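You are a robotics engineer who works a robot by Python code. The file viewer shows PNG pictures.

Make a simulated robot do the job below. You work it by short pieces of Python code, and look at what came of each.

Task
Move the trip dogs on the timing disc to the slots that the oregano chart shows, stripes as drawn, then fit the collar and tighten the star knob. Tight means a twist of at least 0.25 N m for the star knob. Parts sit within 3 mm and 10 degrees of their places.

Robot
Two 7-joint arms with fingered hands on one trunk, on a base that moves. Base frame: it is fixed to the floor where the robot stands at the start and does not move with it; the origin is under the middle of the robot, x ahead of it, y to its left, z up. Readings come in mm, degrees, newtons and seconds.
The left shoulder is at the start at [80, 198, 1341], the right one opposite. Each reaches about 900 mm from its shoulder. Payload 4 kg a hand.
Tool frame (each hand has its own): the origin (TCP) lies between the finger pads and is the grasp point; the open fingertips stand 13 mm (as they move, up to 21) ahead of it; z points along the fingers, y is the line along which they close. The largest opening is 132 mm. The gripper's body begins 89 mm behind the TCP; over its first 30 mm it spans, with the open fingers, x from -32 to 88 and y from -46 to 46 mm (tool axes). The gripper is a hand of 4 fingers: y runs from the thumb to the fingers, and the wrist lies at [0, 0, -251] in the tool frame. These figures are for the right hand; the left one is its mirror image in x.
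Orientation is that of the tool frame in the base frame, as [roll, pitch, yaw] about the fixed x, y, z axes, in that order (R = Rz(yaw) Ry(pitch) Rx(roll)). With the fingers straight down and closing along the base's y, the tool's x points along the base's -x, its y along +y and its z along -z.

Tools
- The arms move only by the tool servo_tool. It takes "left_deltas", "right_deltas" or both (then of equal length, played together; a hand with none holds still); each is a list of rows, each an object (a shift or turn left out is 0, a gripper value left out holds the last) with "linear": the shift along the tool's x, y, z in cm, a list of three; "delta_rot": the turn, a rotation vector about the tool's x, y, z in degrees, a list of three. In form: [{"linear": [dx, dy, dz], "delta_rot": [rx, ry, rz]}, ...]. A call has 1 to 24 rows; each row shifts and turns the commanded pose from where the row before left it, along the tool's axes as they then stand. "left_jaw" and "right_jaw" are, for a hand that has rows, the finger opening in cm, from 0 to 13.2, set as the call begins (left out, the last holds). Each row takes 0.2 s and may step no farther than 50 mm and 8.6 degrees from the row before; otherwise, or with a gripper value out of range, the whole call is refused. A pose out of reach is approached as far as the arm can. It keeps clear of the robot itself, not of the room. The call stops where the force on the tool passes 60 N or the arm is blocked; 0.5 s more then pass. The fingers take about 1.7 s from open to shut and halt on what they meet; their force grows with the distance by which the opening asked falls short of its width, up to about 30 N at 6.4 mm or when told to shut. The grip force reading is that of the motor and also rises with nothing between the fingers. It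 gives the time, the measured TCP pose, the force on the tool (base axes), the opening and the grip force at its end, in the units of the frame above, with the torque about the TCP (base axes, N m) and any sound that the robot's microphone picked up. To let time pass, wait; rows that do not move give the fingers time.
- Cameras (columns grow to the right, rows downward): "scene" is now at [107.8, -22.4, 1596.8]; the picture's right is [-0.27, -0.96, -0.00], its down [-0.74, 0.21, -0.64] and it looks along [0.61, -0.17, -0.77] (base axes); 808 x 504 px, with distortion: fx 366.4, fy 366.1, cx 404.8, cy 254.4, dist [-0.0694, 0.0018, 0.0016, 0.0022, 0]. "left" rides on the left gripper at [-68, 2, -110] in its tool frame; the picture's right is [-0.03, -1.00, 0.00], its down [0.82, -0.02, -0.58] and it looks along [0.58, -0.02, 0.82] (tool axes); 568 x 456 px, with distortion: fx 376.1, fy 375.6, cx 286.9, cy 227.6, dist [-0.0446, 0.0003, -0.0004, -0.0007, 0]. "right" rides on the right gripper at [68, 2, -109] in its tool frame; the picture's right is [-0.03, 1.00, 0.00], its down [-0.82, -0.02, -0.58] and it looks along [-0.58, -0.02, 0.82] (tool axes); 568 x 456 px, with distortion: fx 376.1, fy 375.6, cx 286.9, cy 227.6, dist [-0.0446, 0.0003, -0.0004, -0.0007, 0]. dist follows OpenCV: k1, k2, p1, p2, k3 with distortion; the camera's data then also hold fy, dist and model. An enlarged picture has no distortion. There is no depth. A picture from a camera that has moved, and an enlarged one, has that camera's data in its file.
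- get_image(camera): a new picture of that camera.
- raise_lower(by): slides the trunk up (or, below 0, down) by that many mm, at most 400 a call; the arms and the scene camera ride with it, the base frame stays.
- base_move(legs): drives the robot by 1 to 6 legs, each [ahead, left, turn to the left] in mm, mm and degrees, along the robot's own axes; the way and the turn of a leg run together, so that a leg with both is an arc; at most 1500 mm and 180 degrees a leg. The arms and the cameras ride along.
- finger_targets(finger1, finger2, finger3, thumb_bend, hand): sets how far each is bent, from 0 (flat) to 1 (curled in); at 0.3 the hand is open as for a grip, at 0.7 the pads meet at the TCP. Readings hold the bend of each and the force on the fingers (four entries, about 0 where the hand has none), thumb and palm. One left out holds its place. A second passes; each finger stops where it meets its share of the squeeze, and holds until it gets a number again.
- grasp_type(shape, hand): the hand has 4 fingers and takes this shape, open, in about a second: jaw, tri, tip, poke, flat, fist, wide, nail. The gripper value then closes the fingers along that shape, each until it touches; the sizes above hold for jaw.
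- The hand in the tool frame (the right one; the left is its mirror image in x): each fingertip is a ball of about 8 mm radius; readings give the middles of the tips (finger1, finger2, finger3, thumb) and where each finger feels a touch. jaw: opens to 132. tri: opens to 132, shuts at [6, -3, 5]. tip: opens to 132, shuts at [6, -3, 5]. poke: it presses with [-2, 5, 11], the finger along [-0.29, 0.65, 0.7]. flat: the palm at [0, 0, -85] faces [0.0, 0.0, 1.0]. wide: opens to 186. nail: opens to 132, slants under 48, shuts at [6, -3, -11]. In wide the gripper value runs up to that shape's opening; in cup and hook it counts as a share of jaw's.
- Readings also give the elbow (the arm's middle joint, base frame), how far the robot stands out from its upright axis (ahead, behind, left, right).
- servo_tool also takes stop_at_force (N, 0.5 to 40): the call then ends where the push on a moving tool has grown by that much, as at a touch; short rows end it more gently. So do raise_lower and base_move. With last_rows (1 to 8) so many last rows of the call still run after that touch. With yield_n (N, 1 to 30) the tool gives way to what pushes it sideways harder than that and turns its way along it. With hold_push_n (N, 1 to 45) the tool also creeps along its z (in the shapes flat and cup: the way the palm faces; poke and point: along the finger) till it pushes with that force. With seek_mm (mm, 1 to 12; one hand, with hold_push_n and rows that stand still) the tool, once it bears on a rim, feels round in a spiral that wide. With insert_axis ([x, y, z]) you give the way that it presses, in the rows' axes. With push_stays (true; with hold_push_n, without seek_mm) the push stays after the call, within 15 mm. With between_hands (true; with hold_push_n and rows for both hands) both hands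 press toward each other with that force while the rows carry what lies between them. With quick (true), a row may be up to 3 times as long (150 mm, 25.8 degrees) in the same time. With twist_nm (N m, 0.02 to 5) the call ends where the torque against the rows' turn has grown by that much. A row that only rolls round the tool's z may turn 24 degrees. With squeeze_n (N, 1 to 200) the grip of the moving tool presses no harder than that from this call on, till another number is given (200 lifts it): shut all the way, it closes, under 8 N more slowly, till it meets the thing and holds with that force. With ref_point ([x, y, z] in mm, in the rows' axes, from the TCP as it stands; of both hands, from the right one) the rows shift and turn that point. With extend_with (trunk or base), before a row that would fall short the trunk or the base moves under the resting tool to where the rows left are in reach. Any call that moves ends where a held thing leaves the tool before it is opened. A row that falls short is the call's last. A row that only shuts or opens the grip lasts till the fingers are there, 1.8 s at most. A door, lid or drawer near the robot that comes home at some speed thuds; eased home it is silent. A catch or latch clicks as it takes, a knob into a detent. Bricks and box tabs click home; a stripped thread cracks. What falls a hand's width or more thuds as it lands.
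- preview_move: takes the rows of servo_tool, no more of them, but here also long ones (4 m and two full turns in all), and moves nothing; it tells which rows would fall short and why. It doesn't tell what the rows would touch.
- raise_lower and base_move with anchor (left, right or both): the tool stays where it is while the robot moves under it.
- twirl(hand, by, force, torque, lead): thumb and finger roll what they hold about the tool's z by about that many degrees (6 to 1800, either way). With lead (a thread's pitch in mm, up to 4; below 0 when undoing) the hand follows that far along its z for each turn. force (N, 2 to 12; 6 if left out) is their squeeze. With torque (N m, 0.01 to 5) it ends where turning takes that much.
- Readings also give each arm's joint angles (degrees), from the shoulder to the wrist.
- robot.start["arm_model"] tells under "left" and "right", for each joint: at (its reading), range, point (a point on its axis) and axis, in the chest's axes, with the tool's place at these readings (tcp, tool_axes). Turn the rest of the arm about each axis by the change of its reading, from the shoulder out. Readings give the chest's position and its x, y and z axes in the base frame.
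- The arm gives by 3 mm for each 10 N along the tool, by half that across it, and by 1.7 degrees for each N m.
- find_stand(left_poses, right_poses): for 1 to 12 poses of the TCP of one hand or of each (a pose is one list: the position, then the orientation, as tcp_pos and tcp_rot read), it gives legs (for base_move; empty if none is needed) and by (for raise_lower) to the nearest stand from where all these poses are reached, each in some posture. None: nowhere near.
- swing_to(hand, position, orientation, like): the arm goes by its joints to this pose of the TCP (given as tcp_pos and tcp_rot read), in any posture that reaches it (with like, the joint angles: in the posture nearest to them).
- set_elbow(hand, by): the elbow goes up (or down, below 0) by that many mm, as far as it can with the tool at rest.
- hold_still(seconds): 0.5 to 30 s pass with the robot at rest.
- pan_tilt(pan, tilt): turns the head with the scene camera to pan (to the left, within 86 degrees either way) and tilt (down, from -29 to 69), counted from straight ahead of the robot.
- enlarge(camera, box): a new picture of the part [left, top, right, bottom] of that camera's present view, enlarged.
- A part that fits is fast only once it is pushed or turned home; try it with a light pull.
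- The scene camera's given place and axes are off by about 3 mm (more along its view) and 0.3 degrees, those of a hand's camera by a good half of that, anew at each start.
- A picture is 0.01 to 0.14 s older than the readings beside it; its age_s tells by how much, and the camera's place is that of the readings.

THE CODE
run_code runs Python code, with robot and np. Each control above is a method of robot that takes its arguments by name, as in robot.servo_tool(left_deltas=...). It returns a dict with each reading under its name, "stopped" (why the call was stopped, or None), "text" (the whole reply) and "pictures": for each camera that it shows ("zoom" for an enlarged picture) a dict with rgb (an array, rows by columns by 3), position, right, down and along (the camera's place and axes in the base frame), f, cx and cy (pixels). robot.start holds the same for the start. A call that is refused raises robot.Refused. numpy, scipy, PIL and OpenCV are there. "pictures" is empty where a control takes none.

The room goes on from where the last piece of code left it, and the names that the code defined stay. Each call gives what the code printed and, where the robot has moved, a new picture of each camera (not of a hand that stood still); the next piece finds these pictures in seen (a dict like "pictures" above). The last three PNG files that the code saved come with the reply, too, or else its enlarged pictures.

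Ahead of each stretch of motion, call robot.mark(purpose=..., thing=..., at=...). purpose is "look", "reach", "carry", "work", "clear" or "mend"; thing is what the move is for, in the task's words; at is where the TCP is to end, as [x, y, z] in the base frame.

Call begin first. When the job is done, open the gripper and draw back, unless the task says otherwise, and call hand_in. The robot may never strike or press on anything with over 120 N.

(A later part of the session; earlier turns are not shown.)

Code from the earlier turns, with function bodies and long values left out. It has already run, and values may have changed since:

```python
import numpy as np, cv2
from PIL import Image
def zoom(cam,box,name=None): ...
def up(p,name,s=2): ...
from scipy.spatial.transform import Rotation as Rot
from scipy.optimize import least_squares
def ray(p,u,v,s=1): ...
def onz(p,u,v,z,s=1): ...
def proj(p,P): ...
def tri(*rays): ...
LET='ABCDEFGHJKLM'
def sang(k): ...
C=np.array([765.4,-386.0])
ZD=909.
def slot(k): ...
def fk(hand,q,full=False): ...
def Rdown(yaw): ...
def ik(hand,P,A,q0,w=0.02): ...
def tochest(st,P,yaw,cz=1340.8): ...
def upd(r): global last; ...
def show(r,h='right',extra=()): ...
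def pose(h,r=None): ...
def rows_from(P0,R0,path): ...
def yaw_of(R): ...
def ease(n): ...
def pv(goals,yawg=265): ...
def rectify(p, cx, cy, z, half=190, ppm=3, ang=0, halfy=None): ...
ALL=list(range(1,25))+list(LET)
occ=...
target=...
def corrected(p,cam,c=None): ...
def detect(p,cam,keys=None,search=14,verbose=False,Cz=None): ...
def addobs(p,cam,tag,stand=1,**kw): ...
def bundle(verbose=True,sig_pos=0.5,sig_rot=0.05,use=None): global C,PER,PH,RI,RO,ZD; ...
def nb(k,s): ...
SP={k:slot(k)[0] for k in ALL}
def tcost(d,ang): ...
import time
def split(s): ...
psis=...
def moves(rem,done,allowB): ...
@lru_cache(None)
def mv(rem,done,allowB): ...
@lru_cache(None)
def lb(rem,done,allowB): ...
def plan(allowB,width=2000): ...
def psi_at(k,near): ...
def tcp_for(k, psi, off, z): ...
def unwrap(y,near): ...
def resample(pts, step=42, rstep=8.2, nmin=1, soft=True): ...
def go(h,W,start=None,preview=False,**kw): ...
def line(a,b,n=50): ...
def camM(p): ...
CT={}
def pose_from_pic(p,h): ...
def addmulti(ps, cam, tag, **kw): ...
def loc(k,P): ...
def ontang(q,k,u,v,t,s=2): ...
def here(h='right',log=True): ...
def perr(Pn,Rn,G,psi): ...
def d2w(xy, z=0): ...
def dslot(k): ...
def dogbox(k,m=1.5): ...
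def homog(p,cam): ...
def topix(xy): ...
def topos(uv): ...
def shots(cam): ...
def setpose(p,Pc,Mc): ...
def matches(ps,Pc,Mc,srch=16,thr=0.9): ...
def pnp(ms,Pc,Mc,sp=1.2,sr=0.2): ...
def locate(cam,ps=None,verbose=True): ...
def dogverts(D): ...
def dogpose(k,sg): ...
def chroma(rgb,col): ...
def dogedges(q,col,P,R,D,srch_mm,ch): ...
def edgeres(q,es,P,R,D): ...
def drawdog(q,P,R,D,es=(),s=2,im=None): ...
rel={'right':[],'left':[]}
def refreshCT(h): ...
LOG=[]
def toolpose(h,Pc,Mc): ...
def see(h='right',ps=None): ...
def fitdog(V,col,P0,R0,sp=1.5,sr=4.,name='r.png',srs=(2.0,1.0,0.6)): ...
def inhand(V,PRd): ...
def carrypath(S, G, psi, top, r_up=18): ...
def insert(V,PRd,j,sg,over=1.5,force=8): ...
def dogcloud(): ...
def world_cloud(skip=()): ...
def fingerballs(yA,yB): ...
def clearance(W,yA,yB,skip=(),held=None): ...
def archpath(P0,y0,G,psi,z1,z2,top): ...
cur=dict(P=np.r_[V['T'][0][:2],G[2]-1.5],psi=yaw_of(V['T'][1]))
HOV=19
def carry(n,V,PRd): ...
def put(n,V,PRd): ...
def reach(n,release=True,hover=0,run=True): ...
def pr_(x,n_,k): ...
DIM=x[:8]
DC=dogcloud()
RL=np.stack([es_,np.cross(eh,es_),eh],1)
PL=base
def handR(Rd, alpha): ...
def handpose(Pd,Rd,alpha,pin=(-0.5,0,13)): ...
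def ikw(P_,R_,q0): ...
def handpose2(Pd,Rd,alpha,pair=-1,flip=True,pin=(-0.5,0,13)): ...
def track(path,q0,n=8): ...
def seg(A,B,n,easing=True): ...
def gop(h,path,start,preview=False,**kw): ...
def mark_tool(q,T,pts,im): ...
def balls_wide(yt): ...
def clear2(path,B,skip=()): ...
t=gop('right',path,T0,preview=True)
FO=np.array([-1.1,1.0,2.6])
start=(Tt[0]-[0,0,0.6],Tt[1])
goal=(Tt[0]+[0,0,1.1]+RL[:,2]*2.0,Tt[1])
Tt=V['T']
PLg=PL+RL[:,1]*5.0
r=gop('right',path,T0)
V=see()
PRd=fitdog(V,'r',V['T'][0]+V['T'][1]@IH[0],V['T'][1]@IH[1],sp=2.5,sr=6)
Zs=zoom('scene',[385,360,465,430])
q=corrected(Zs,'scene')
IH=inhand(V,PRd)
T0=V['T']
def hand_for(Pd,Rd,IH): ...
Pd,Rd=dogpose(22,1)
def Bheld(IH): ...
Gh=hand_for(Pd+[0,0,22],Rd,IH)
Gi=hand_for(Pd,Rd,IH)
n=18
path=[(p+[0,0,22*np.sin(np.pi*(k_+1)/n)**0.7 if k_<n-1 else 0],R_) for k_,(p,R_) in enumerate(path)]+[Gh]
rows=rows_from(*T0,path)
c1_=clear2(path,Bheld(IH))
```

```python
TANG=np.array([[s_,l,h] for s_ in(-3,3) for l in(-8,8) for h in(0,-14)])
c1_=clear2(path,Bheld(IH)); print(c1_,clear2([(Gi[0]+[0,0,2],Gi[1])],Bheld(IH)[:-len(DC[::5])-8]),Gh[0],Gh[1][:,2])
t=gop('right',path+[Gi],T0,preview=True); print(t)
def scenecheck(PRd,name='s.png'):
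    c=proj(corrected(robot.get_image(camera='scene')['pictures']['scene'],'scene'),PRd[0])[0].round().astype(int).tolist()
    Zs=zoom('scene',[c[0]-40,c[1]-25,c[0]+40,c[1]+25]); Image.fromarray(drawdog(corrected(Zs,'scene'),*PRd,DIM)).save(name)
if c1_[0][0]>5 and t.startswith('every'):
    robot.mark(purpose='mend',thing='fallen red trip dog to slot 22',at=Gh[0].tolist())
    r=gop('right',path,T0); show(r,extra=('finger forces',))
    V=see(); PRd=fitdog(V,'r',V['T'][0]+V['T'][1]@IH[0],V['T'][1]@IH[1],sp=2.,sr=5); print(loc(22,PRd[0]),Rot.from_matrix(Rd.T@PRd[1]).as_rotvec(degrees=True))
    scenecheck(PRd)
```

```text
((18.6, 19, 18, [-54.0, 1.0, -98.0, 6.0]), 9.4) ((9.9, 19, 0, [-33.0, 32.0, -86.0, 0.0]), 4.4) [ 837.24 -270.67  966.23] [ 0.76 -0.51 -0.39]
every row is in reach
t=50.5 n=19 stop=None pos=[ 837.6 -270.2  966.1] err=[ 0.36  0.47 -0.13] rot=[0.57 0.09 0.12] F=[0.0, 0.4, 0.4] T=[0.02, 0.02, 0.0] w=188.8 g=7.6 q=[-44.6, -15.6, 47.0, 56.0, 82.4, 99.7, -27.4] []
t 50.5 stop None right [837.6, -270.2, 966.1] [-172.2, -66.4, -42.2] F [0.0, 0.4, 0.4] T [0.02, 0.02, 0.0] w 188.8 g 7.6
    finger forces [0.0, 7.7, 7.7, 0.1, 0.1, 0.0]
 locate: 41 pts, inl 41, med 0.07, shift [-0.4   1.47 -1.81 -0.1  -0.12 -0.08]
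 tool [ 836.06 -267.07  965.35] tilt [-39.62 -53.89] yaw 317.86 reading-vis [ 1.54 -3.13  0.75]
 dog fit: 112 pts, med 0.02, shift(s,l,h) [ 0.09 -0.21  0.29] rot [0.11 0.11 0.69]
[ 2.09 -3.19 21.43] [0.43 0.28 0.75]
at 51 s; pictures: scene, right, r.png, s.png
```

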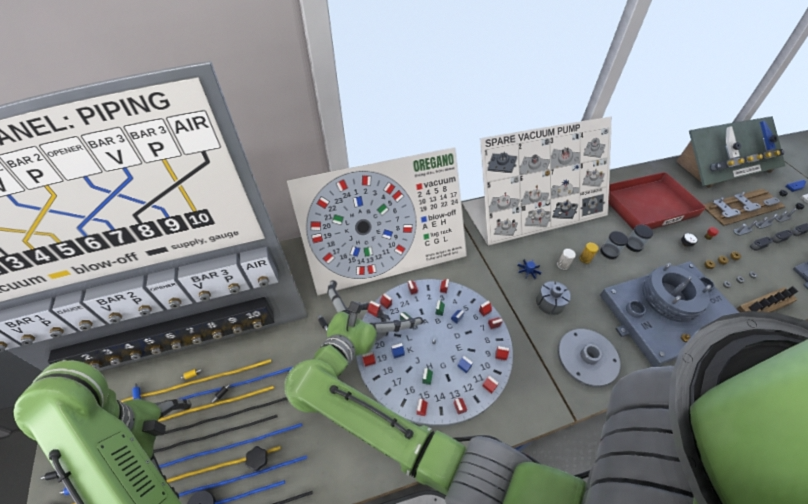

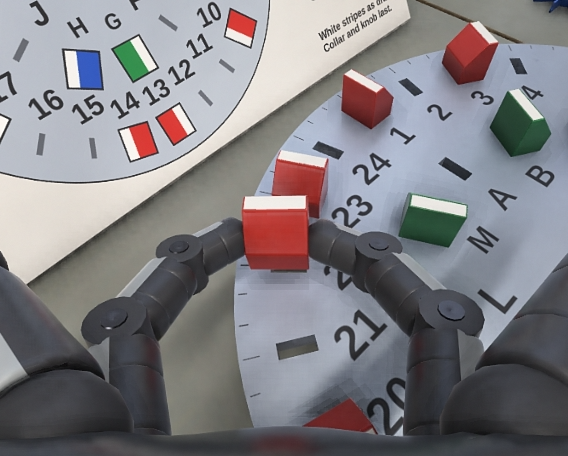

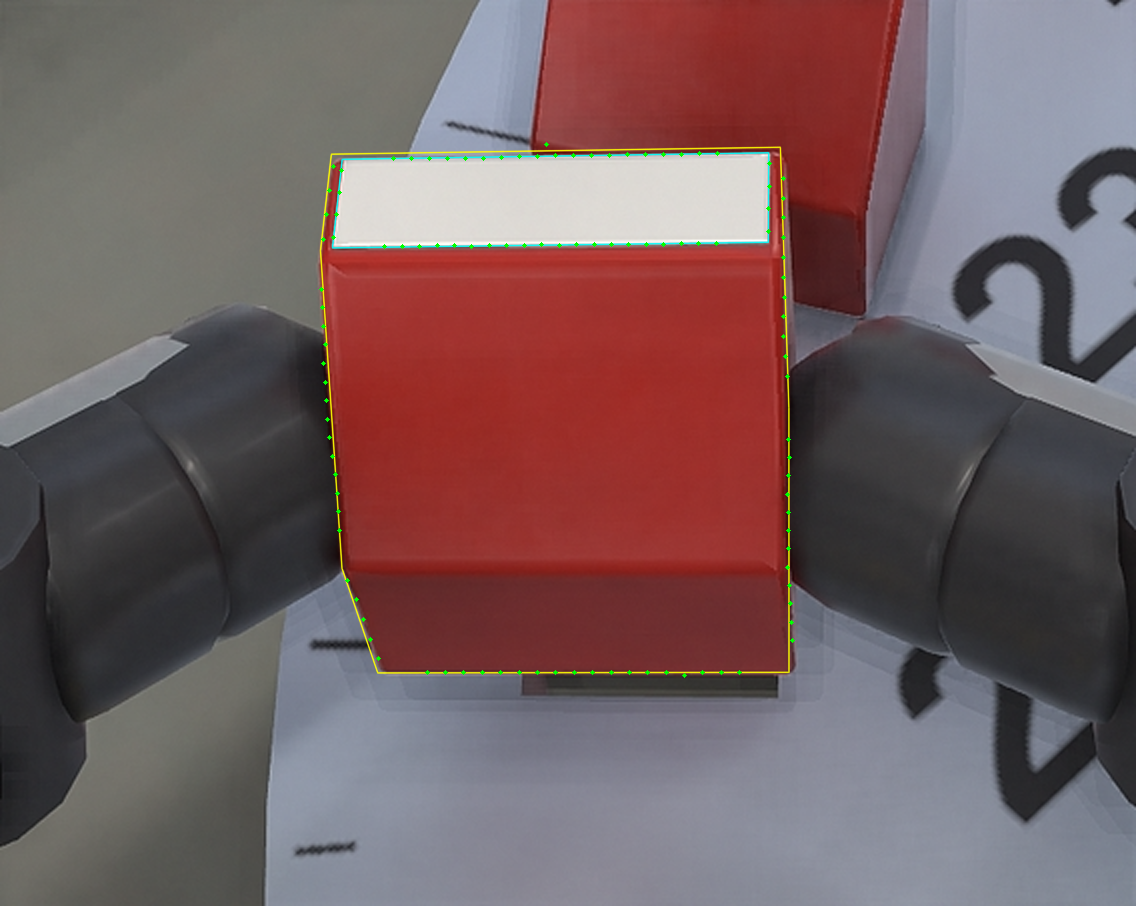

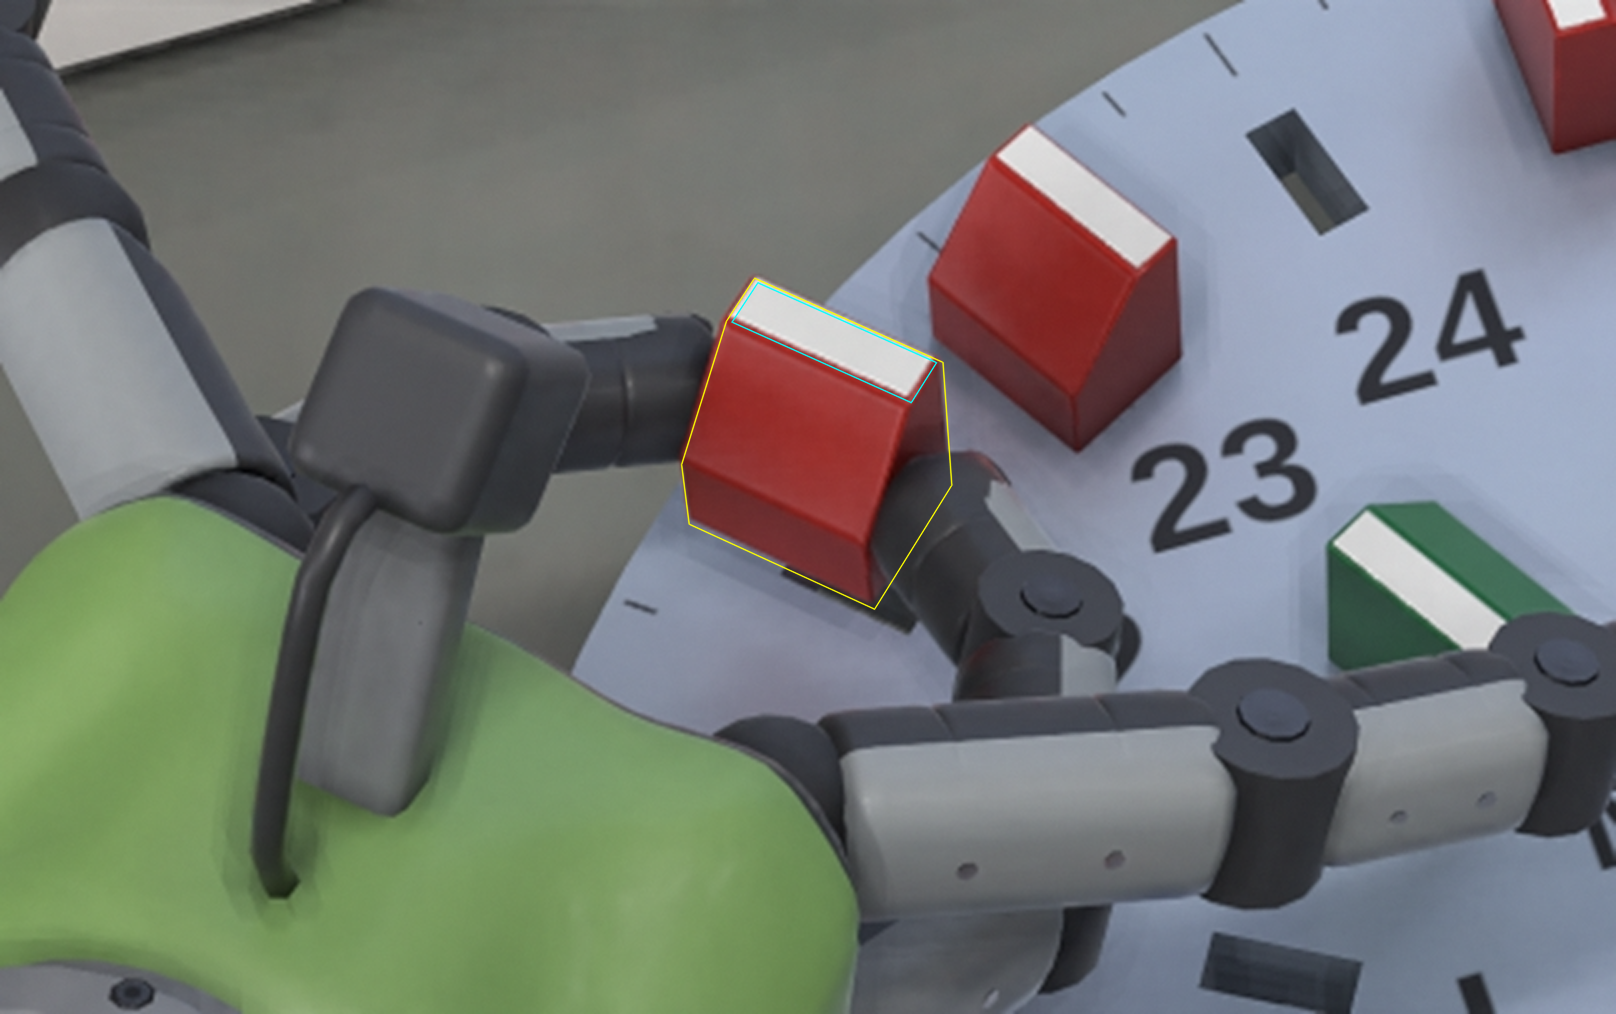

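```python
IH=inhand(V,PRd); T0=V['T']
path=[hand_for(Pd+[0,0,z],Rd,IH) for z in (18.5,15,10,5,0.8)]
robot.mark(purpose='mend',thing='fallen red trip dog into slot 22',at=path[-1][0].tolist())
r=gop('right',path,T0,stop_at_force=3); show(r,extra=('finger forces','touch'))
V=see(); PRd=fitdog(V,'r',V['T'][0]+V['T'][1]@IH[0],V['T'][1]@IH[1],sp=2.,sr=5); print(loc(22,PRd[0]),Rot.from_matrix(Rd.T@PRd[1]).as_rotvec(degrees=True))
```

```text
t=51.9 n=5 stop=None pos=[ 838.  -273.1  945.2] err=[ 0.75 -2.74  0.45] rot=[0.04 0.18 0.12] F=[1.4, 0.5, -0.2] T=[-0.03, 0.01, 0.0] w=188.8 g=8.0 q=[-44.2, -13.3, 44.0, 53.3, 82.4, 98.4, -24.1] []
t 51.9 stop None right [838.0, -273.1, 945.2] [-173.6, -66.8, -41.6] F [1.4, 0.5, -0.2] T [-0.03, 0.01, 0.0] w 188.8 g 8.0
    finger forces [0.0, 7.7, 7.7, 0.1, 0.0, 0.0]
    touch [None, [-19.3, 8.3, 3.1], [-18.8, -15.9, 4.6], None]
 locate: 31 pts, inl 31, med 0.07, shift [ 0.51  1.48 -1.48 -0.11 -0.02  0.01]
 tool [ 837.74 -270.63  944.68] tilt [-40.03 -53.83] yaw 318.62 reading-vis [ 0.26 -2.47  0.52]
 dog fit: 111 pts, med 0.03, shift(s,l,h) [-0.03 -0.01  0.02] rot [0.03 0.06 0.04]
[0.01 0.47 0.74] [-0.11  0.11  0.26]
at 52 s; pictures: scene, right, r.png
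```

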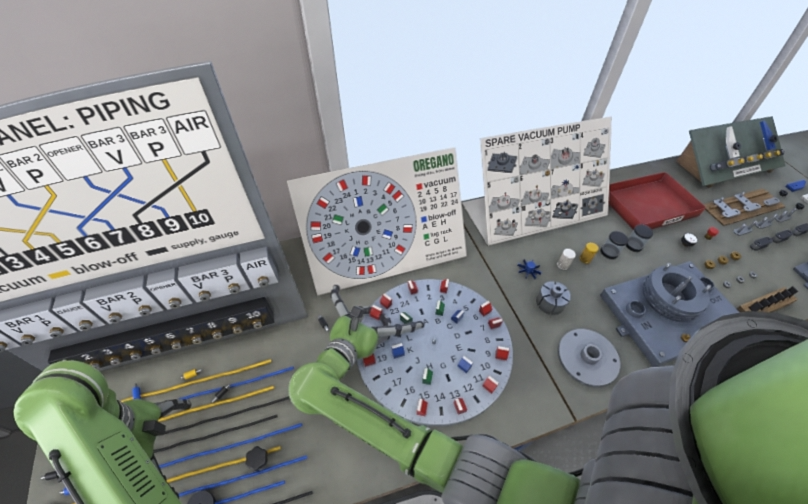

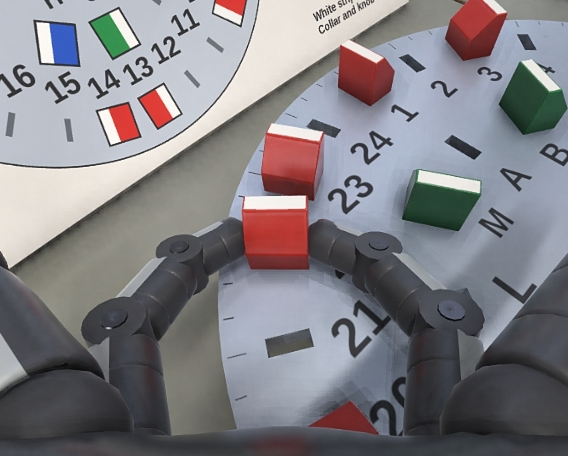

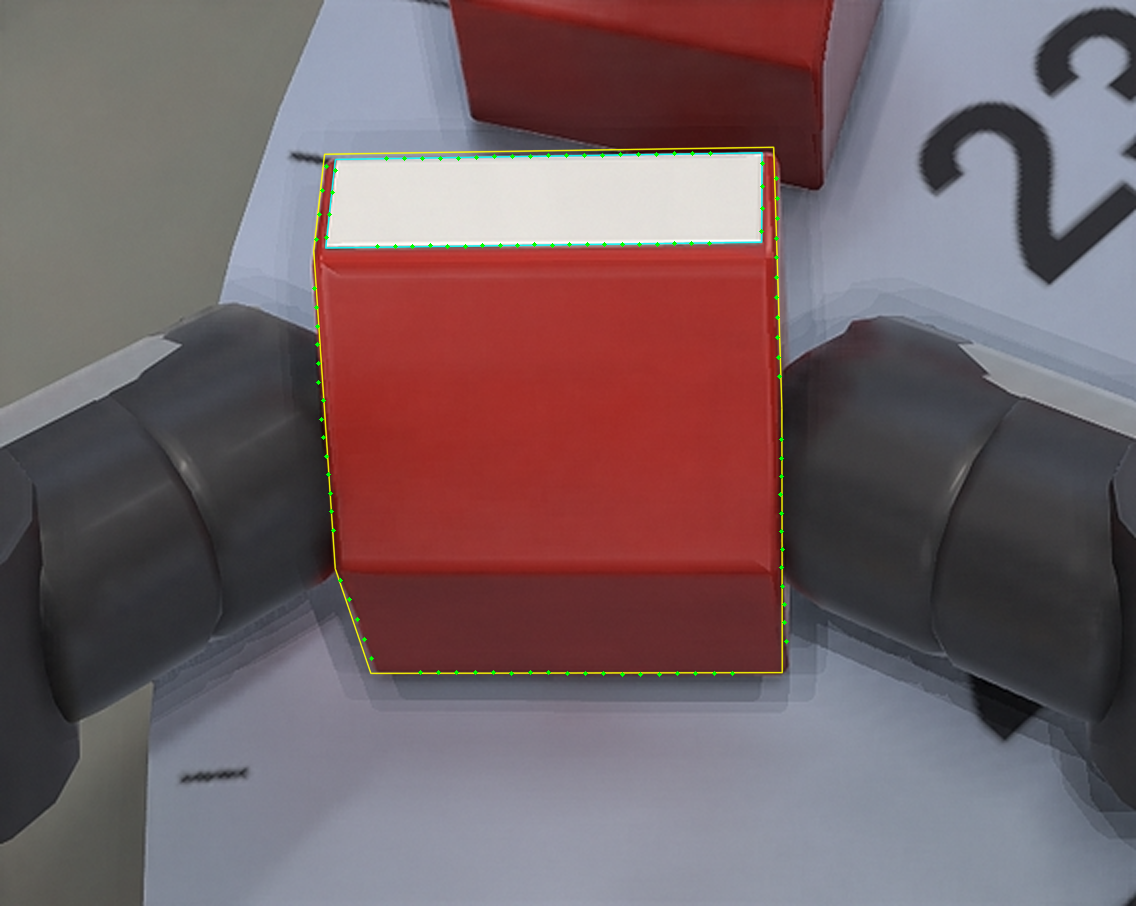

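```python
occ[22]=('r',1)
def handeye(h='right'):
    L=[l for l in LOG if l['h']==h and len(l['ms'])>=6]; C3=np.r_[C,ZD]
    def res(x):
        o=[]
        for l in L:
            Pv,Rv=toolpose(h,*l['vis']); Rw=Rot.from_rotvec(x[7:10],degrees=True).as_matrix()
            P_=C3+x[3:6]+Rw@((Pv-C3)*(1+x[6]/1000)+Rv@x[:3]); R_=Rw@Rv@Rot.from_rotvec(x[10:13],degrees=True).as_matrix()
            Pr,Rr=l['tcp']; Rc=l['cam'][1]@CT[h][1].T; Pc_=l['cam'][0]-Rc@CT[h][0]
            o+=list((P_-Pr)/0.8)+list((P_-Pc_)/1.1)+list(Rot.from_matrix(R_@Rr.T).as_rotvec(degrees=True)/0.12)
        return np.r_[o,x[:3]/2.5,x[6]/4,x[7:9]/0.1]
    s=least_squares(res,np.zeros(13),loss='soft_l1'); sd=np.sqrt(np.diag(np.linalg.inv(s.jac.T@s.jac)))
    print(len(L),'tool offset',s.x[:3],sd[:3],'disc',s.x[3:6],'scale',s.x[6].round(1),sd[6].round(1),'rot',s.x[7:10],s.x[10:13],'rms',np.sqrt(np.mean(s.fun**2)).round(2))
    return s.x
refreshCT('right'); hx=handeye()
print(np.mean([a for a,_ in rel['right']],0),np.std([a for a,_ in rel['right']],0))
print(occ)
```

```text
15 tool offset [0.25 0.29 1.6 ] [0.34 0.35 0.57] disc [-0.34 -0.5   1.7 ] scale -2.9 2.8 rot [0.02 0.02 0.01] [ 0.06 -0.07  0.03] rms 0.73
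[  68.37    1.7  -110.24] [0.68 1.17 0.91]
{1: ('r', -1), 3: ('r', 1), 6: ('r', -1), 7: ('r', 1), 9: ('r', -1), 11: ('r', -1), 13: ('r', 1), 15: ('r', 1), 23: ('r', 1), 'B': ('g', -1), 'C': ('b', 1), 'F': ('b', -1), 'H': ('g', 1), 'K': ('b', 1), 'M': ('g', -1), 20: ('r', -1), 19: ('r', 1), 22: ('r', 1)}
at 52 s; pictures: none, as the robot has not moved
```

```python
FO=np.array([0.0,0.9,1.8]); GZ=21.0
lim=156; PS={k:psis(k) for k in ALL}
fixed=frozenset([19,20,22]); occP={k:v for k,v in occ.items()}
def moves(rem,done,allowB):
    full=rem|done
    for i in rem:
        col,sg=occP[i]
        for j,(cj,sj) in target.items():
            if cj!=col or j in full: continue
            d1=np.linalg.norm(SP[i]-SP[j])
            if col=='r' and d1>150: continue
            for p1,id1 in PS[i]:
                for p2,id2 in PS[j]:
                    if id1*sg!=id2*sj or abs(p2-p1)>170: continue
                    for pair in (1,-1):
                        n2=nb(j,id2*pair)
                        if nb(i,id1*pair) in full or (n2 in full and n2!=i): continue
                        yield i,j,p1,p2,pair,d1,id1*pair,id2*pair,0
mv.cache_clear(); lb.cache_clear()
def plan(width=1500):
    ro,ri=split(set(occP)-fixed); E=frozenset()
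    beam={(ro,fixed,ri,E,22,322.0):(0,[])}
    for step in range(15):
        nxt={}
        for (ro,do,ri,di,lastk,ps),(c,seq) in beam.items():
            Pl=SP[lastk]; fo=ro|do
            for ring in (0,1):
                for i,j,p1,p2,pair,d1,s1,s2,v in (mv(ri,di,True) if ring else mv(ro,do,True)):
                    cc=c+tcost(np.linalg.norm(SP[i]-Pl),p1-ps)+tcost(d1,p2-p1)+(0.5 if pair>0 else 0)+(3 if min(p1,p2)<70 or max(p1,p2)>375 else 0)
                    if ring:
                        for k,s_ in ((i,s1),(j,s2)):
                            if nb(2*LET.index(k)+1,s_) in fo: cc+=2.0
                        key=(ro,do,ri-{i},di|{j},j,round(p2,1))
                    else: key=(ro-{i},do|{j},ri,di,j,round(p2,1))
                    if key not in nxt or nxt[key][0]>cc: nxt[key]=(cc,seq+[(i,j,round(p1),round(p2),pair)])
        sc={k:v[0]+lb(k[0],k[1],True)+lb(k[2],k[3],True) for k,v in nxt.items()}
        beam={k:nxt[k] for k in sorted(sc,key=sc.get)[:width] if sc[k]<1e8}
    return sorted(beam.values(),key=lambda v:v[0])[:3]
t0=time.time(); res_=plan(4000)
for p_ in res_: print(p_)
print(time.time()-t0)
```

```text
(np.float64(189.74379442973583), [('M', 'L', 307, 337, -1), ('H', 'G', 247, 97, -1), (13, 17, 97, 217, -1), ('F', 'H', 127, 247, 1), (15, 14, 247, 262, -1), ('C', 'E', 217, 157, -1), (11, 13, 127, 97, 1), ('B', 'C', 67, 217, 1), (3, 5, 247, 217, 1), (7, 10, 187, 142, -1), (9, 8, 157, 172, 1), ('K', 'A', 187, 277, -1), (1, 4, 277, 232, 1), (6, 2, 202, 82, -1), (23, 24, 127, 292, 1)])
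(np.float64(191.05132226274972), [('H', 'G', 247, 97, -1), (13, 17, 97, 217, -1), ('F', 'H', 127, 247, 1), (15, 14, 247, 262, -1), ('C', 'E', 217, 157, -1), (11, 13, 127, 97, 1), ('B', 'C', 67, 217, 1), (3, 5, 247, 217, 1), (7, 10, 187, 142, -1), (9, 8, 157, 172, 1), ('K', 'A', 187, 277, -1), (1, 4, 277, 232, 1), (6, 2, 202, 82, -1), (23, 24, 127, 292, 1), ('M', 'L', 307, 337, 1)])
(np.float64(193.88368960792764), [('M', 'L', 307, 337, -1), ('H', 'G', 247, 97, -1), (13, 17, 97, 217, -1), ('F', 'H', 127, 247, 1), (3, 5, 247, 217, 1), ('C', 'E', 217, 157, -1), (11, 13, 127, 97, -1), ('B', 'C', 67, 217, 1), (7, 10, 187, 142, -1), (9, 8, 157, 172, 1), ('K', 'A', 187, 277, -1), (1, 4, 277, 232, 1), (6, 2, 202, 82, -1), (23, 24, 127, 292, 1), (15, 14, 247, 262, 1)])
15.657923221588135
at 52 s; pictures: none, as the robot has not moved
```

```python
PLAN=[('M','L',307,337,-1),(23,17,307,217,-1),('H','G',247,97,-1),('F','H',127,247,1),('C','E',217,157,-1),(1,24,97,112,1),(3,2,67,82,1),('B','C',67,217,1),(6,4,202,232,1),(7,5,187,217,-1),(9,8,157,172,1),('K','A',187,277,-1),(13,10,277,322,-1),(11,13,307,277,1),(15,14,247,262,1)]
o_=dict(occ)
for i,j,p1,p2,pair in PLAN:
    col,sg=o_.pop(i); id1=1 if abs((p1-slot(i)[1]-90+180)%360-180)<5 else -1; id2=1 if abs((p2-slot(j)[1]-90+180)%360-180)<5 else -1
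    assert j not in o_ and nb(i,id1*pair) not in o_ and nb(j,id2*pair) not in o_,(i,j)
    o_[j]=(col,sg*id1*id2)
print(o_==target)
T0=V['T']
i,j,p1,p2,pair=PLAN[0]; psi=psi_at(i,p1); Hv=(tcp_for(i,psi,(18*pair+FO[0],FO[1]),ZD+72),Rdown(psi))
up1=[(T0[0]+[0,0,z]-T0[1][:,2]*z*0.15,T0[1]) for z in (10,26,42)]
path=up1+seg(up1[-1],Hv,10)
B=balls_wide(27); B[:,:3]+=FO; print(clear2(path,B),[clear2([p_],B)[0][0] for p_ in path]); t=gop('right',path,T0,preview=True); print(t)
if t.startswith('every'):
    robot.mark(purpose='clear',thing='red trip dog in slot 22',at=up1[-1][0].tolist())
    r=upd(robot.finger_targets(hand='right',finger2=0.6,finger3=0.57)); show(r,extra=('fingertips','finger forces'))
    if max(r['right_finger forces'])<1:
        robot.mark(purpose='reach',thing='green trip dog in slot M',at=Hv[0].tolist())
        r=gop('right',path,T0)
        r=upd(robot.grasp_type(shape='tip',hand='right')); show(r,extra=('fingertips',))
        V=see(); print('22:'); _=fitdog(V,'r',*dogpose(22,1))
```

```text
True
((2.7, 22, 0, [-18.0, -26.0, 7.0, 8.0]), 14.3) [2.7, 11.9, 27.2, 25.9, 24.9, 24.9, 24.6, 24.1, 24.3, 25.4, 27.8, 31.2, 33.4]
every row is in reach
t 52.8 stop None right [837.9, -273.1, 945.4] [-173.5, -66.8, -41.6] F [-0.1, 0.1, -0.5] T [-0.03, 0.01, -0.01] w 188.8 g 0.0
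    fingertips [[18.0, 101.9, -12.9], [-18.2, 25.3, 4.1], [-18.7, -30.9, 5.1], [17.7, -100.4, -14.4]]
    finger forces [0.0, 0.1, 0.0, 0.1, 0.1, 0.1]
t=56.0 n=13 stop=None pos=[ 827.8 -349.7  985.9] err=[-0.05 -3.59  1.72] rot=[ 0.04 -0.22 -0.13] F=[-0.1, 0.2, 0.5] T=[0.04, 0.03, 0.0] w=188.8 g=0.1 q=[-5.5, -10.9, 68.9, 48.5, 129.6, 135.1, -76.6] []
t 56.9 stop None right [828.0, -349.6, 985.5] [-179.9, -0.2, -53.3] F [0.2, -0.6, 0.1] T [0.0, 0.0, -0.01] w 131.0 g 0.1
    fingertips [[18.1, 75.3, 4.8], [-18.1, 73.4, 5.7], [-17.9, -72.6, 5.8], [18.2, -75.3, 4.6]]
 locate: 77 pts, inl 76, med 0.08, shift [ 0.26  1.47 -0.84 -0.1  -0.03 -0.09]
 tool [ 828.82 -347.92  985.43] tilt [-0.06 -0.25] yaw 306.69 reading-vis [-0.82 -1.68  0.07]
22:
 dog fit: 121 pts, med 0.04, shift(s,l,h) [-0.73 -0.34 -0.38] rot [ 0.18  0.14 -0.04]
at 57 s; pictures: scene, right, r.png
```

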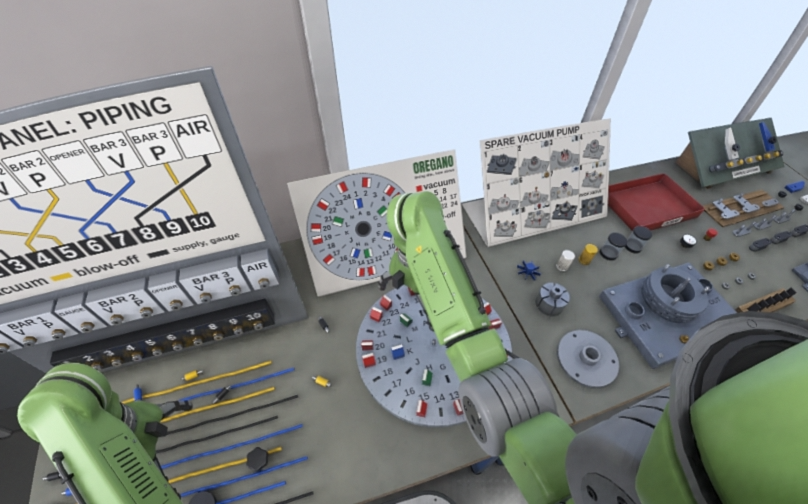

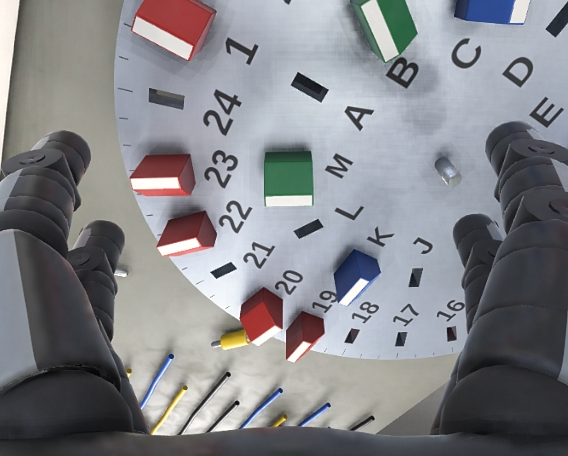

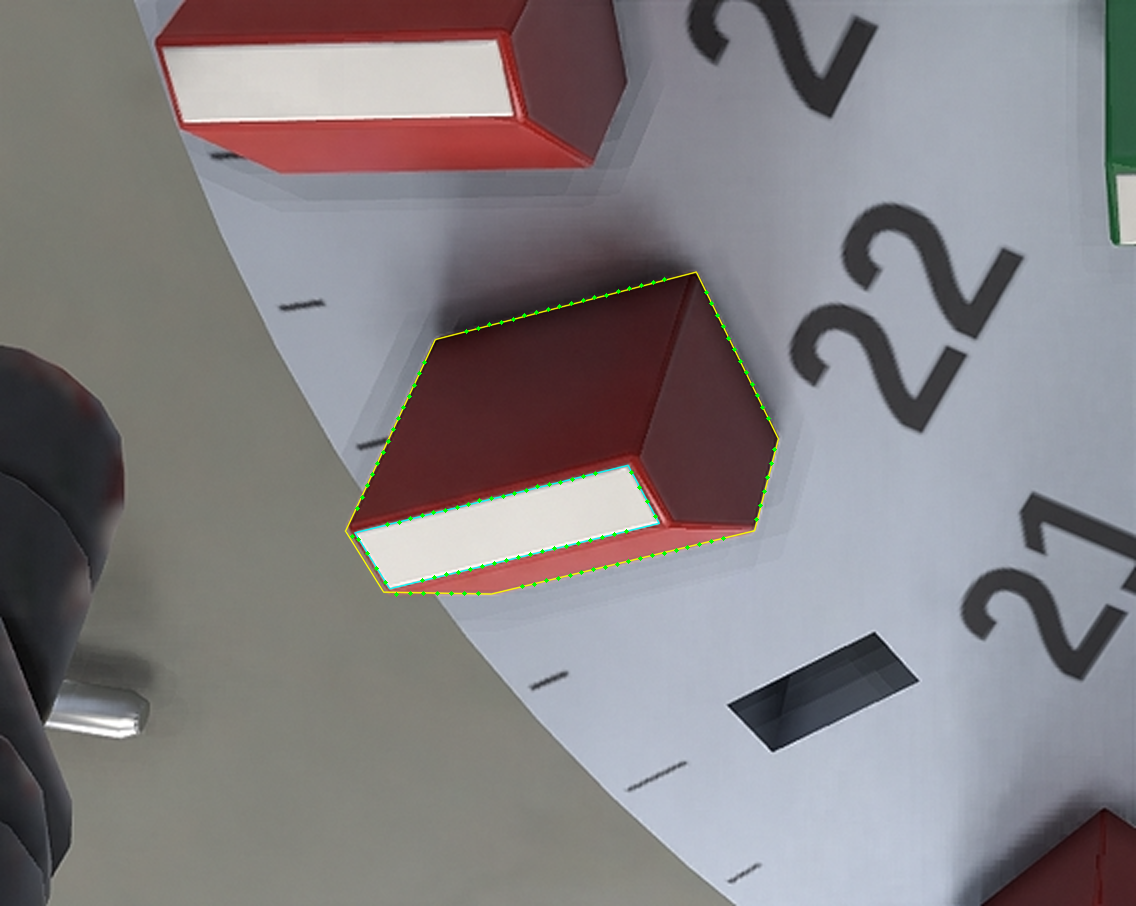

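```python
def fingerballs(yA,yB):
    out=[]
    for x,yt in((18,yA),(-18,yB)):
        for s_ in(1,-1):
            dy=10.6+(30-yt)*0.17
            t=np.array([x,s_*yt,5.3,9.]);d=np.array([x,s_*(yt+dy),-16,10.]);p=np.array([x,s_*(yt+dy+7+(30-yt)*.3),-46,11.5])
            out+=[t+(d-t)*u for u in np.linspace(0,1,7)]+[d+(p-d)*u for u in np.linspace(0,1,6)[1:]]
    return np.array(out)+np.r_[FO,0]
OPEN=3.6; YO=25.5
def graspoff(n):
    i,j,p1,p2,pair=PLAN[n]; psi=psi_at(i,p1); sx=(Rdown(psi).T@dogpose(i,occ[i][1])[1][:,0])[0]
    return psi,(18*pair+FO[0]-0.8*sx,FO[1])
def after_reach(n,G,psi):
    i=PLAN[n][0]; V=see(); print(' err',perr(*V['T'],G,psi)); cur.update(P=V['T'][0],psi=unwrap(yaw_of(V['T'][1]),psi))
    PRd=fitdog(V,occ[i][0],*dogpose(i,occ[i][1])); print(' dog in tool',inhand(V,PRd)[0]); return V,PRd
def grip(n,V,PRd):
    i,j,p1,p2,pair=PLAN[n]; IH=inhand(V,PRd); T=V['T']; psi,off=graspoff(n); d=IH[0]-[off[0],off[1],GZ]
    assert abs(d[0])<2.6 and abs(d[1])<2.8 and abs(d[2])<2.6,d
    robot.mark(purpose='reach',thing=f'trip dog in slot {i}',at=T[0].tolist())
    r=upd(robot.servo_tool(right_deltas=[{}],right_jaw=0,squeeze_n=20)); ff=r['right_finger forces']; f=(ff[1],ff[2]) if pair<0 else (ff[0],ff[3])
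    print(' grip t',r['t'],ff,'w',r['right_width'],'g',r['right_grasp_force'],'F',r['right_mean force'],r['right_fingertips'],r.get('right_touch'))
    V=see(); PRd=fitdog(V,occ[i][0],*PRd); print(' gripped',inhand(V,PRd)[0],loc(i,PRd[0]),'tilt',round(np.degrees(np.arccos(PRd[1][2,2])),1))
    return f,V,PRd
n=0; psi,off=graspoff(n); G=tcp_for('M',psi,off,ZD+GZ); T0=V['T']
W=np.array([[*(T0[0][:2]+(G[:2]-T0[0][:2])*min(1,(k_+1)/4)),z,psi] for k_,z in enumerate(list(np.linspace(T0[0][2]-2,ZD+55,7))+[ZD+44,ZD+29,ZD+GZ])])
cl=clearance(W[6:],YO,YO); print(cl)
robot.mark(purpose='reach',thing='green trip dog in slot M',at=G.tolist())
r=go('right',W,start=T0,jaw=OPEN); print(r['right_finger forces'])
V,PRd=after_reach(0,G,psi)
f,V,PRd=grip(0,V,PRd)
```

```text
(4.5, 'M', 1)
t=59.5 n=10 stop=None pos=[ 826.1 -347.9  933.4] err=[-1.27 -2.43  0.22] rot=[ 0.   -0.   -0.03] F=[-1.0, -0.4, -0.3] T=[-0.02, 0.0, 0.01] w=37.0 g=0.1 J7=-70.1 []
[0.1, 0.0, 0.0, 0.0, 0.0, 0.1]
 locate: 27 pts, inl 27, med 0.07, shift [ 0.55  1.68 -0.72 -0.04 -0.11  0.  ]
 tool [ 827.22 -345.99  932.69] tilt [-0.05 -0.05] yaw 306.69 reading-vis [-1.12 -1.91  0.71]
 err (array([-0.14, -0.52, -0.49]), array([-0.05, -0.05, -0.14]))
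 dog fit: 110 pts, med 0.04, shift(s,l,h) [ 0.5   0.49 -0.02] rot [-0.28 -0.53 -0.12]
 dog in tool [-18.18   0.95  20.5 ]
 grip t 61.9 [0.0, 16.8, 16.8, 0.0, 0.1, 0.0] w 4.4 g 20.1 F [-0.08, 0.1, 0.06] [[18.7, 6.5, 3.8], [-18.5, 16.9, 4.0], [-17.4, -16.7, 3.9], [17.8, -2.8, 4.4]] [None, [-18.0, 11.9, 4.2], [-17.6, -12.4, 4.5], None]
 locate: 23 pts, inl 22, med 0.08, shift [ 0.3   1.55 -0.54 -0.01 -0.18  0.01]
 tool [ 827.07 -346.08  933.02] tilt [-0.03 -0.16] yaw 306.7 reading-vis [-1.07 -1.92  0.68]
 dog fit: 101 pts, med 0.03, shift(s,l,h) [ 0.08 -0.53  1.39] rot [-0.6   0.55 -0.23]
 gripped [-18.11   0.15  19.42] [ 0.23 -0.56  1.38] tilt 0.9
at 62 s; pictures: scene, right, r.png
```

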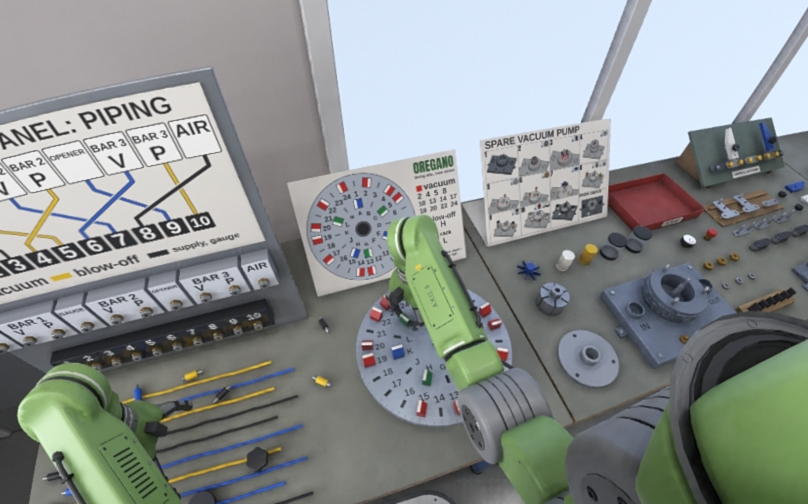

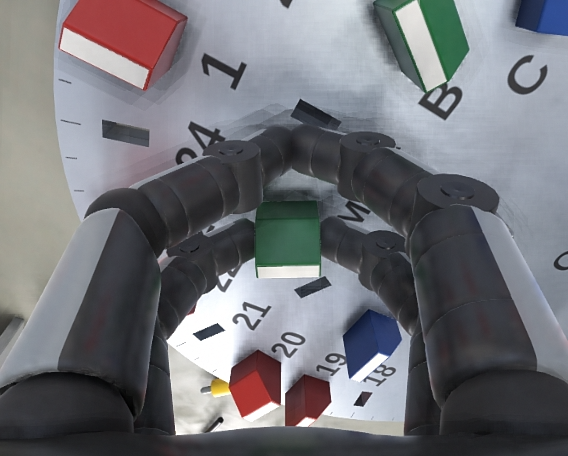

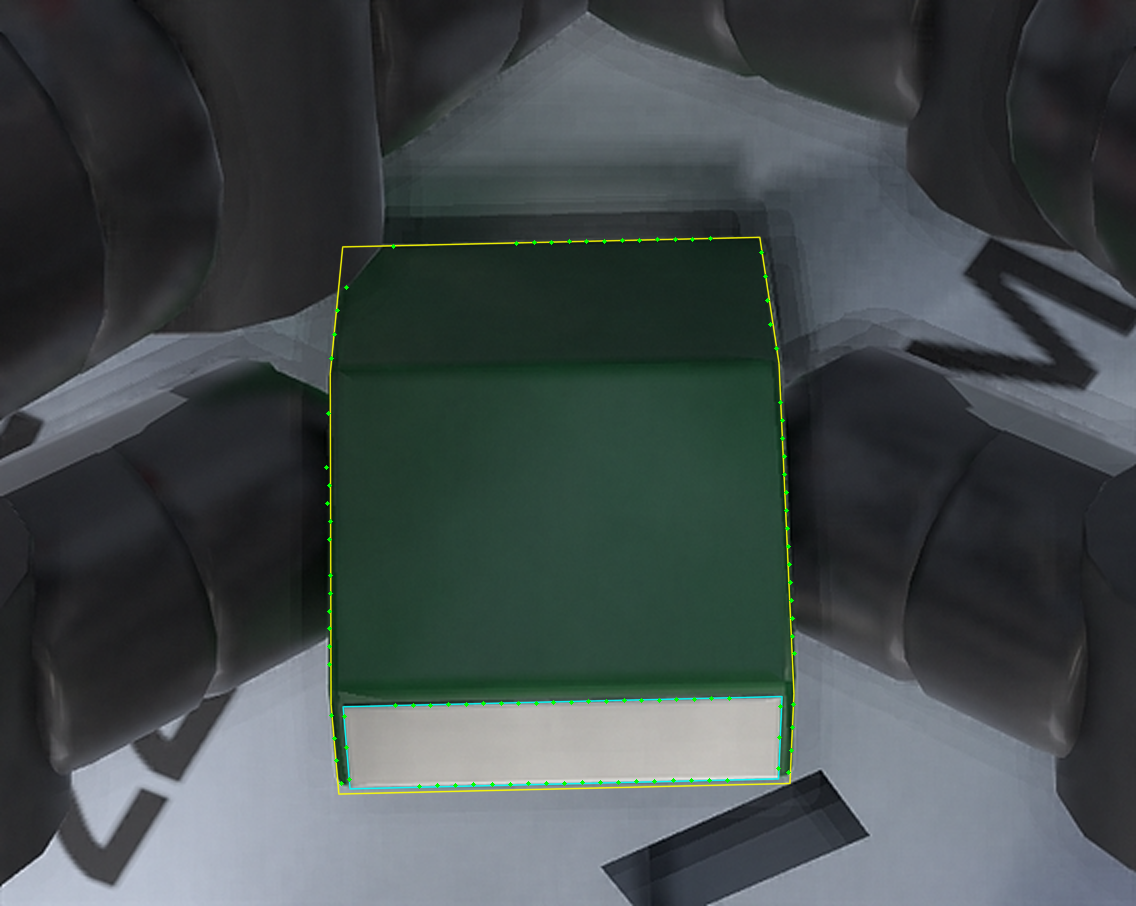

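```python
RSTEP=[13.0]
def run_rows(W,start,**kw):
    # one call where it fits, else two
    if len(W)<=24: return go('right',W,start=start,**kw)
    h=len(W)//2; r=go('right',W[:h],start=start,**kw); kw.pop('jaw',None)
    return r if r['stopped'] else go('right',W[h:],start=(W[h-1][:3],Rdown(W[h-1][3])),**kw)
def carry(n,V,PRd):
    i,j,p1,p2,pair=PLAN[n]; col,sg=occ[i]; IH=inhand(V,PRd)
    T=V['T']; y0=unwrap(yaw_of(T[1]),p1); psi=psi_at(j,p2); z0=ZD+IH[0][2]
    G=tcp_for(j,psi,IH[0][:2],z0+HOV+1); d=np.linalg.norm(G[:2]-T[0][:2])
    for top in (25,32,50):
        pts=archpath(T[0],y0,G,psi,z0+(18 if top<40 else 39),z0+(HOV+1 if top<40 else 39),z0+top)
        W=resample(pts,step=(13 if d<50 else 18 if d<130 else 26),rstep=8.2)
        W0=np.vstack([[*T[0],y0],W]); cl=clearance(W0,*((17,5) if pair>0 else (5,17)),skip=(i,),held=IH)
        if cl[0]>6 or top>40: break
    print('rows',len(W),'top',top,'clearance',cl)
    t=go('right',W[::2] if len(W)>24 else W,start=T,preview=True).split('\n')[0]
    if cl[0]<2 or not t.startswith('every'): print('NOT RUN',t); return None,None
    robot.mark(purpose='carry',thing=f'trip dog from slot {i} to slot {j}',at=G.tolist())
    r=run_rows(W,(T[0],Rdown(y0))); ff=r['right_finger forces']; print(' fingers',ff)
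    occ.pop(i); V=see(); print(' err',perr(*V['T'],G,psi))
    assert max(ff)>5,'dog lost'
    PRd=fitdog(V,col,V['T'][0]+V['T'][1]@IH[0],V['T'][1]@IH[1]); print(' in hand',inhand(V,PRd)[0],'over slot',loc(j,PRd[0]),'tilt',round(np.degrees(np.arccos(PRd[1][2,2])),1))
    return V,PRd
def put(n,V,PRd):
    i,j,p1,p2,pair=PLAN[n]; col,sg=target[j]; IH=inhand(V,PRd)
    l_=loc(j,PRd[0]); assert np.hypot(*l_[:2])<5 and l_[2]>15.5 and PRd[1][2,2]>np.cos(np.radians(4)),l_
    r,G,psi=insert(V,PRd,j,sg,over=0.8,force=6)
    V=see(); PRd=fitdog(V,col,V['T'][0]+V['T'][1]@IH[0],V['T'][1]@IH[1],name='g.png'); l_=loc(j,PRd[0])
    tilt=np.degrees(np.arccos(PRd[1][2,2])); print(' seated at',l_,'tilt',round(tilt,1),'F',r['right_force'])
    ok=l_[2]<2.0 and np.hypot(*l_[:2])<1.8 and tilt<5 and r['stopped'] is None
    cur.update(P=np.r_[V['T'][0][:2],V['T'][0][2]-max(0,r['right_force'][2])*0.3],psi=unwrap(yaw_of(V['T'][1]),p2))
    if ok: occ[j]=(col,sg)
    return ok,V,PRd
def reach(n):
    i,j,p1,p2,pair=PLAN[n]; psi,off=graspoff(n); G=tcp_for(i,psi,off,ZD+GZ)
    pts=archpath(cur['P'],cur['psi'],G,psi,ZD+47,ZD+47,ZD+56)
    W=resample(pts,step=22 if np.linalg.norm(G-cur['P'])<130 else 30)
    W=np.vstack([[*cur['P'],cur['psi']],W]); cl=clearance(W,YO,YO); print('rows',len(W),'clearance',cl)
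    t=go('right',W[::2] if len(W)>24 else W,start=(cur['P'],Rdown(cur['psi'])),preview=True).split('\n')[0]
    if cl[0]<1.5 or not t.startswith('every'): print('NOT RUN',t); return None,None
    robot.mark(purpose='reach',thing=f'trip dog in slot {i}',at=G.tolist())
    r=run_rows(W,(cur['P'],Rdown(cur['psi'])),jaw=OPEN); print(' fingers',r['right_finger forces'])
    return after_reach(n,G,psi)
V,PRd=carry(0,V,PRd)
ok,V,PRd=put(0,V,PRd)
if ok: V,PRd=reach(1)
```

```text
rows 7 top 25 clearance (13.9, 23, 0)
t=63.8 n=7 stop=None pos=[ 799.4 -314.9  951.6] err=[-0.15 -2.   -0.01] rot=[-0.08 -0.18 -0.03] F=[-0.3, -0.1, -0.1] T=[-0.01, -0.01, -0.01] w=4.2 g=19.0 J7=-96.6 []
 fingers [0.0, 17.1, 17.1, 0.0, 0.0, 0.1]
 locate: 33 pts, inl 32, med 0.08, shift [ 0.12  1.55 -0.63  0.03 -0.05 -0.  ]
 tool [ 799.89 -312.55  951.53] tilt [ 0.04 -0.14] yaw 336.79 reading-vis [-0.49 -2.35  0.07]
 err (array([ 0.34,  0.35, -0.08]), array([ 0.04, -0.14, -0.04]))
 dog fit: 108 pts, med 0.04, shift(s,l,h) [-0.04  0.09  0.06] rot [ 0.25 -0.04  0.13]
 in hand [-18.08   0.3   19.36] over slot [ 0.35  0.24 19.95] tilt 0.6
t=65.3 n=5 stop=None pos=[ 798.4 -313.3  931.7] err=[-1.19 -0.54  0.96] rot=[ 0.07  0.41 -0.22] F=[0.3, 0.1, 1.1] T=[0.01, 0.02, -0.02] w=4.2 g=19.9 J7=-94.6 []
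 locate: 29 pts, inl 28, med 0.09, shift [ 0.34  1.22 -0.56 -0.04 -0.01  0.  ]
 tool [ 799.35 -312.29  931.15] tilt [0.03 0.46] yaw 336.78 reading-vis [-0.95 -1.01  0.55]
 dog fit: 114 pts, med 0.05, shift(s,l,h) [-0.03  0.07  0.16] rot [ 0.43 -0.03  0.32]
 seated at [ 0.13 -0.52 -0.09] tilt 0.6 F [0.3, 0.1, 1.1]
rows 9 clearance (1.7, 22, 0)
t=68.1 n=9 stop=None pos=[ 878.2 -309.8  931.9] err=[-0.74 -0.95 -1.28] rot=[-0.32  0.26 -0.13] F=[0.2, -0.2, 0.3] T=[0.0, 0.05, -0.01] w=36.5 g=0.1 J7=-64.5 []
 fingers [0.0, 0.1, 0.0, 0.0, 0.0, 0.1]
 locate: 17 pts, inl 17, med 0.03, shift [ 0.93  0.38 -0.13 -0.11 -0.15 -0.03]
 tool [ 879.64 -308.23  932.67] tilt [-0.24  0.19] yaw 306.79 reading-vis [-1.44 -1.57 -0.77]
 err (array([ 0.7 ,  0.62, -0.52]), array([-0.24,  0.19, -0.04]))
 dog fit: 118 pts, med 0.03, shift(s,l,h) [0.04 0.16 0.17] rot [0.21 0.25 0.2 ]
 dog in tool [-18.76   1.53  20.3 ]
at 68 s; pictures: scene, right, g.png, r.png
```

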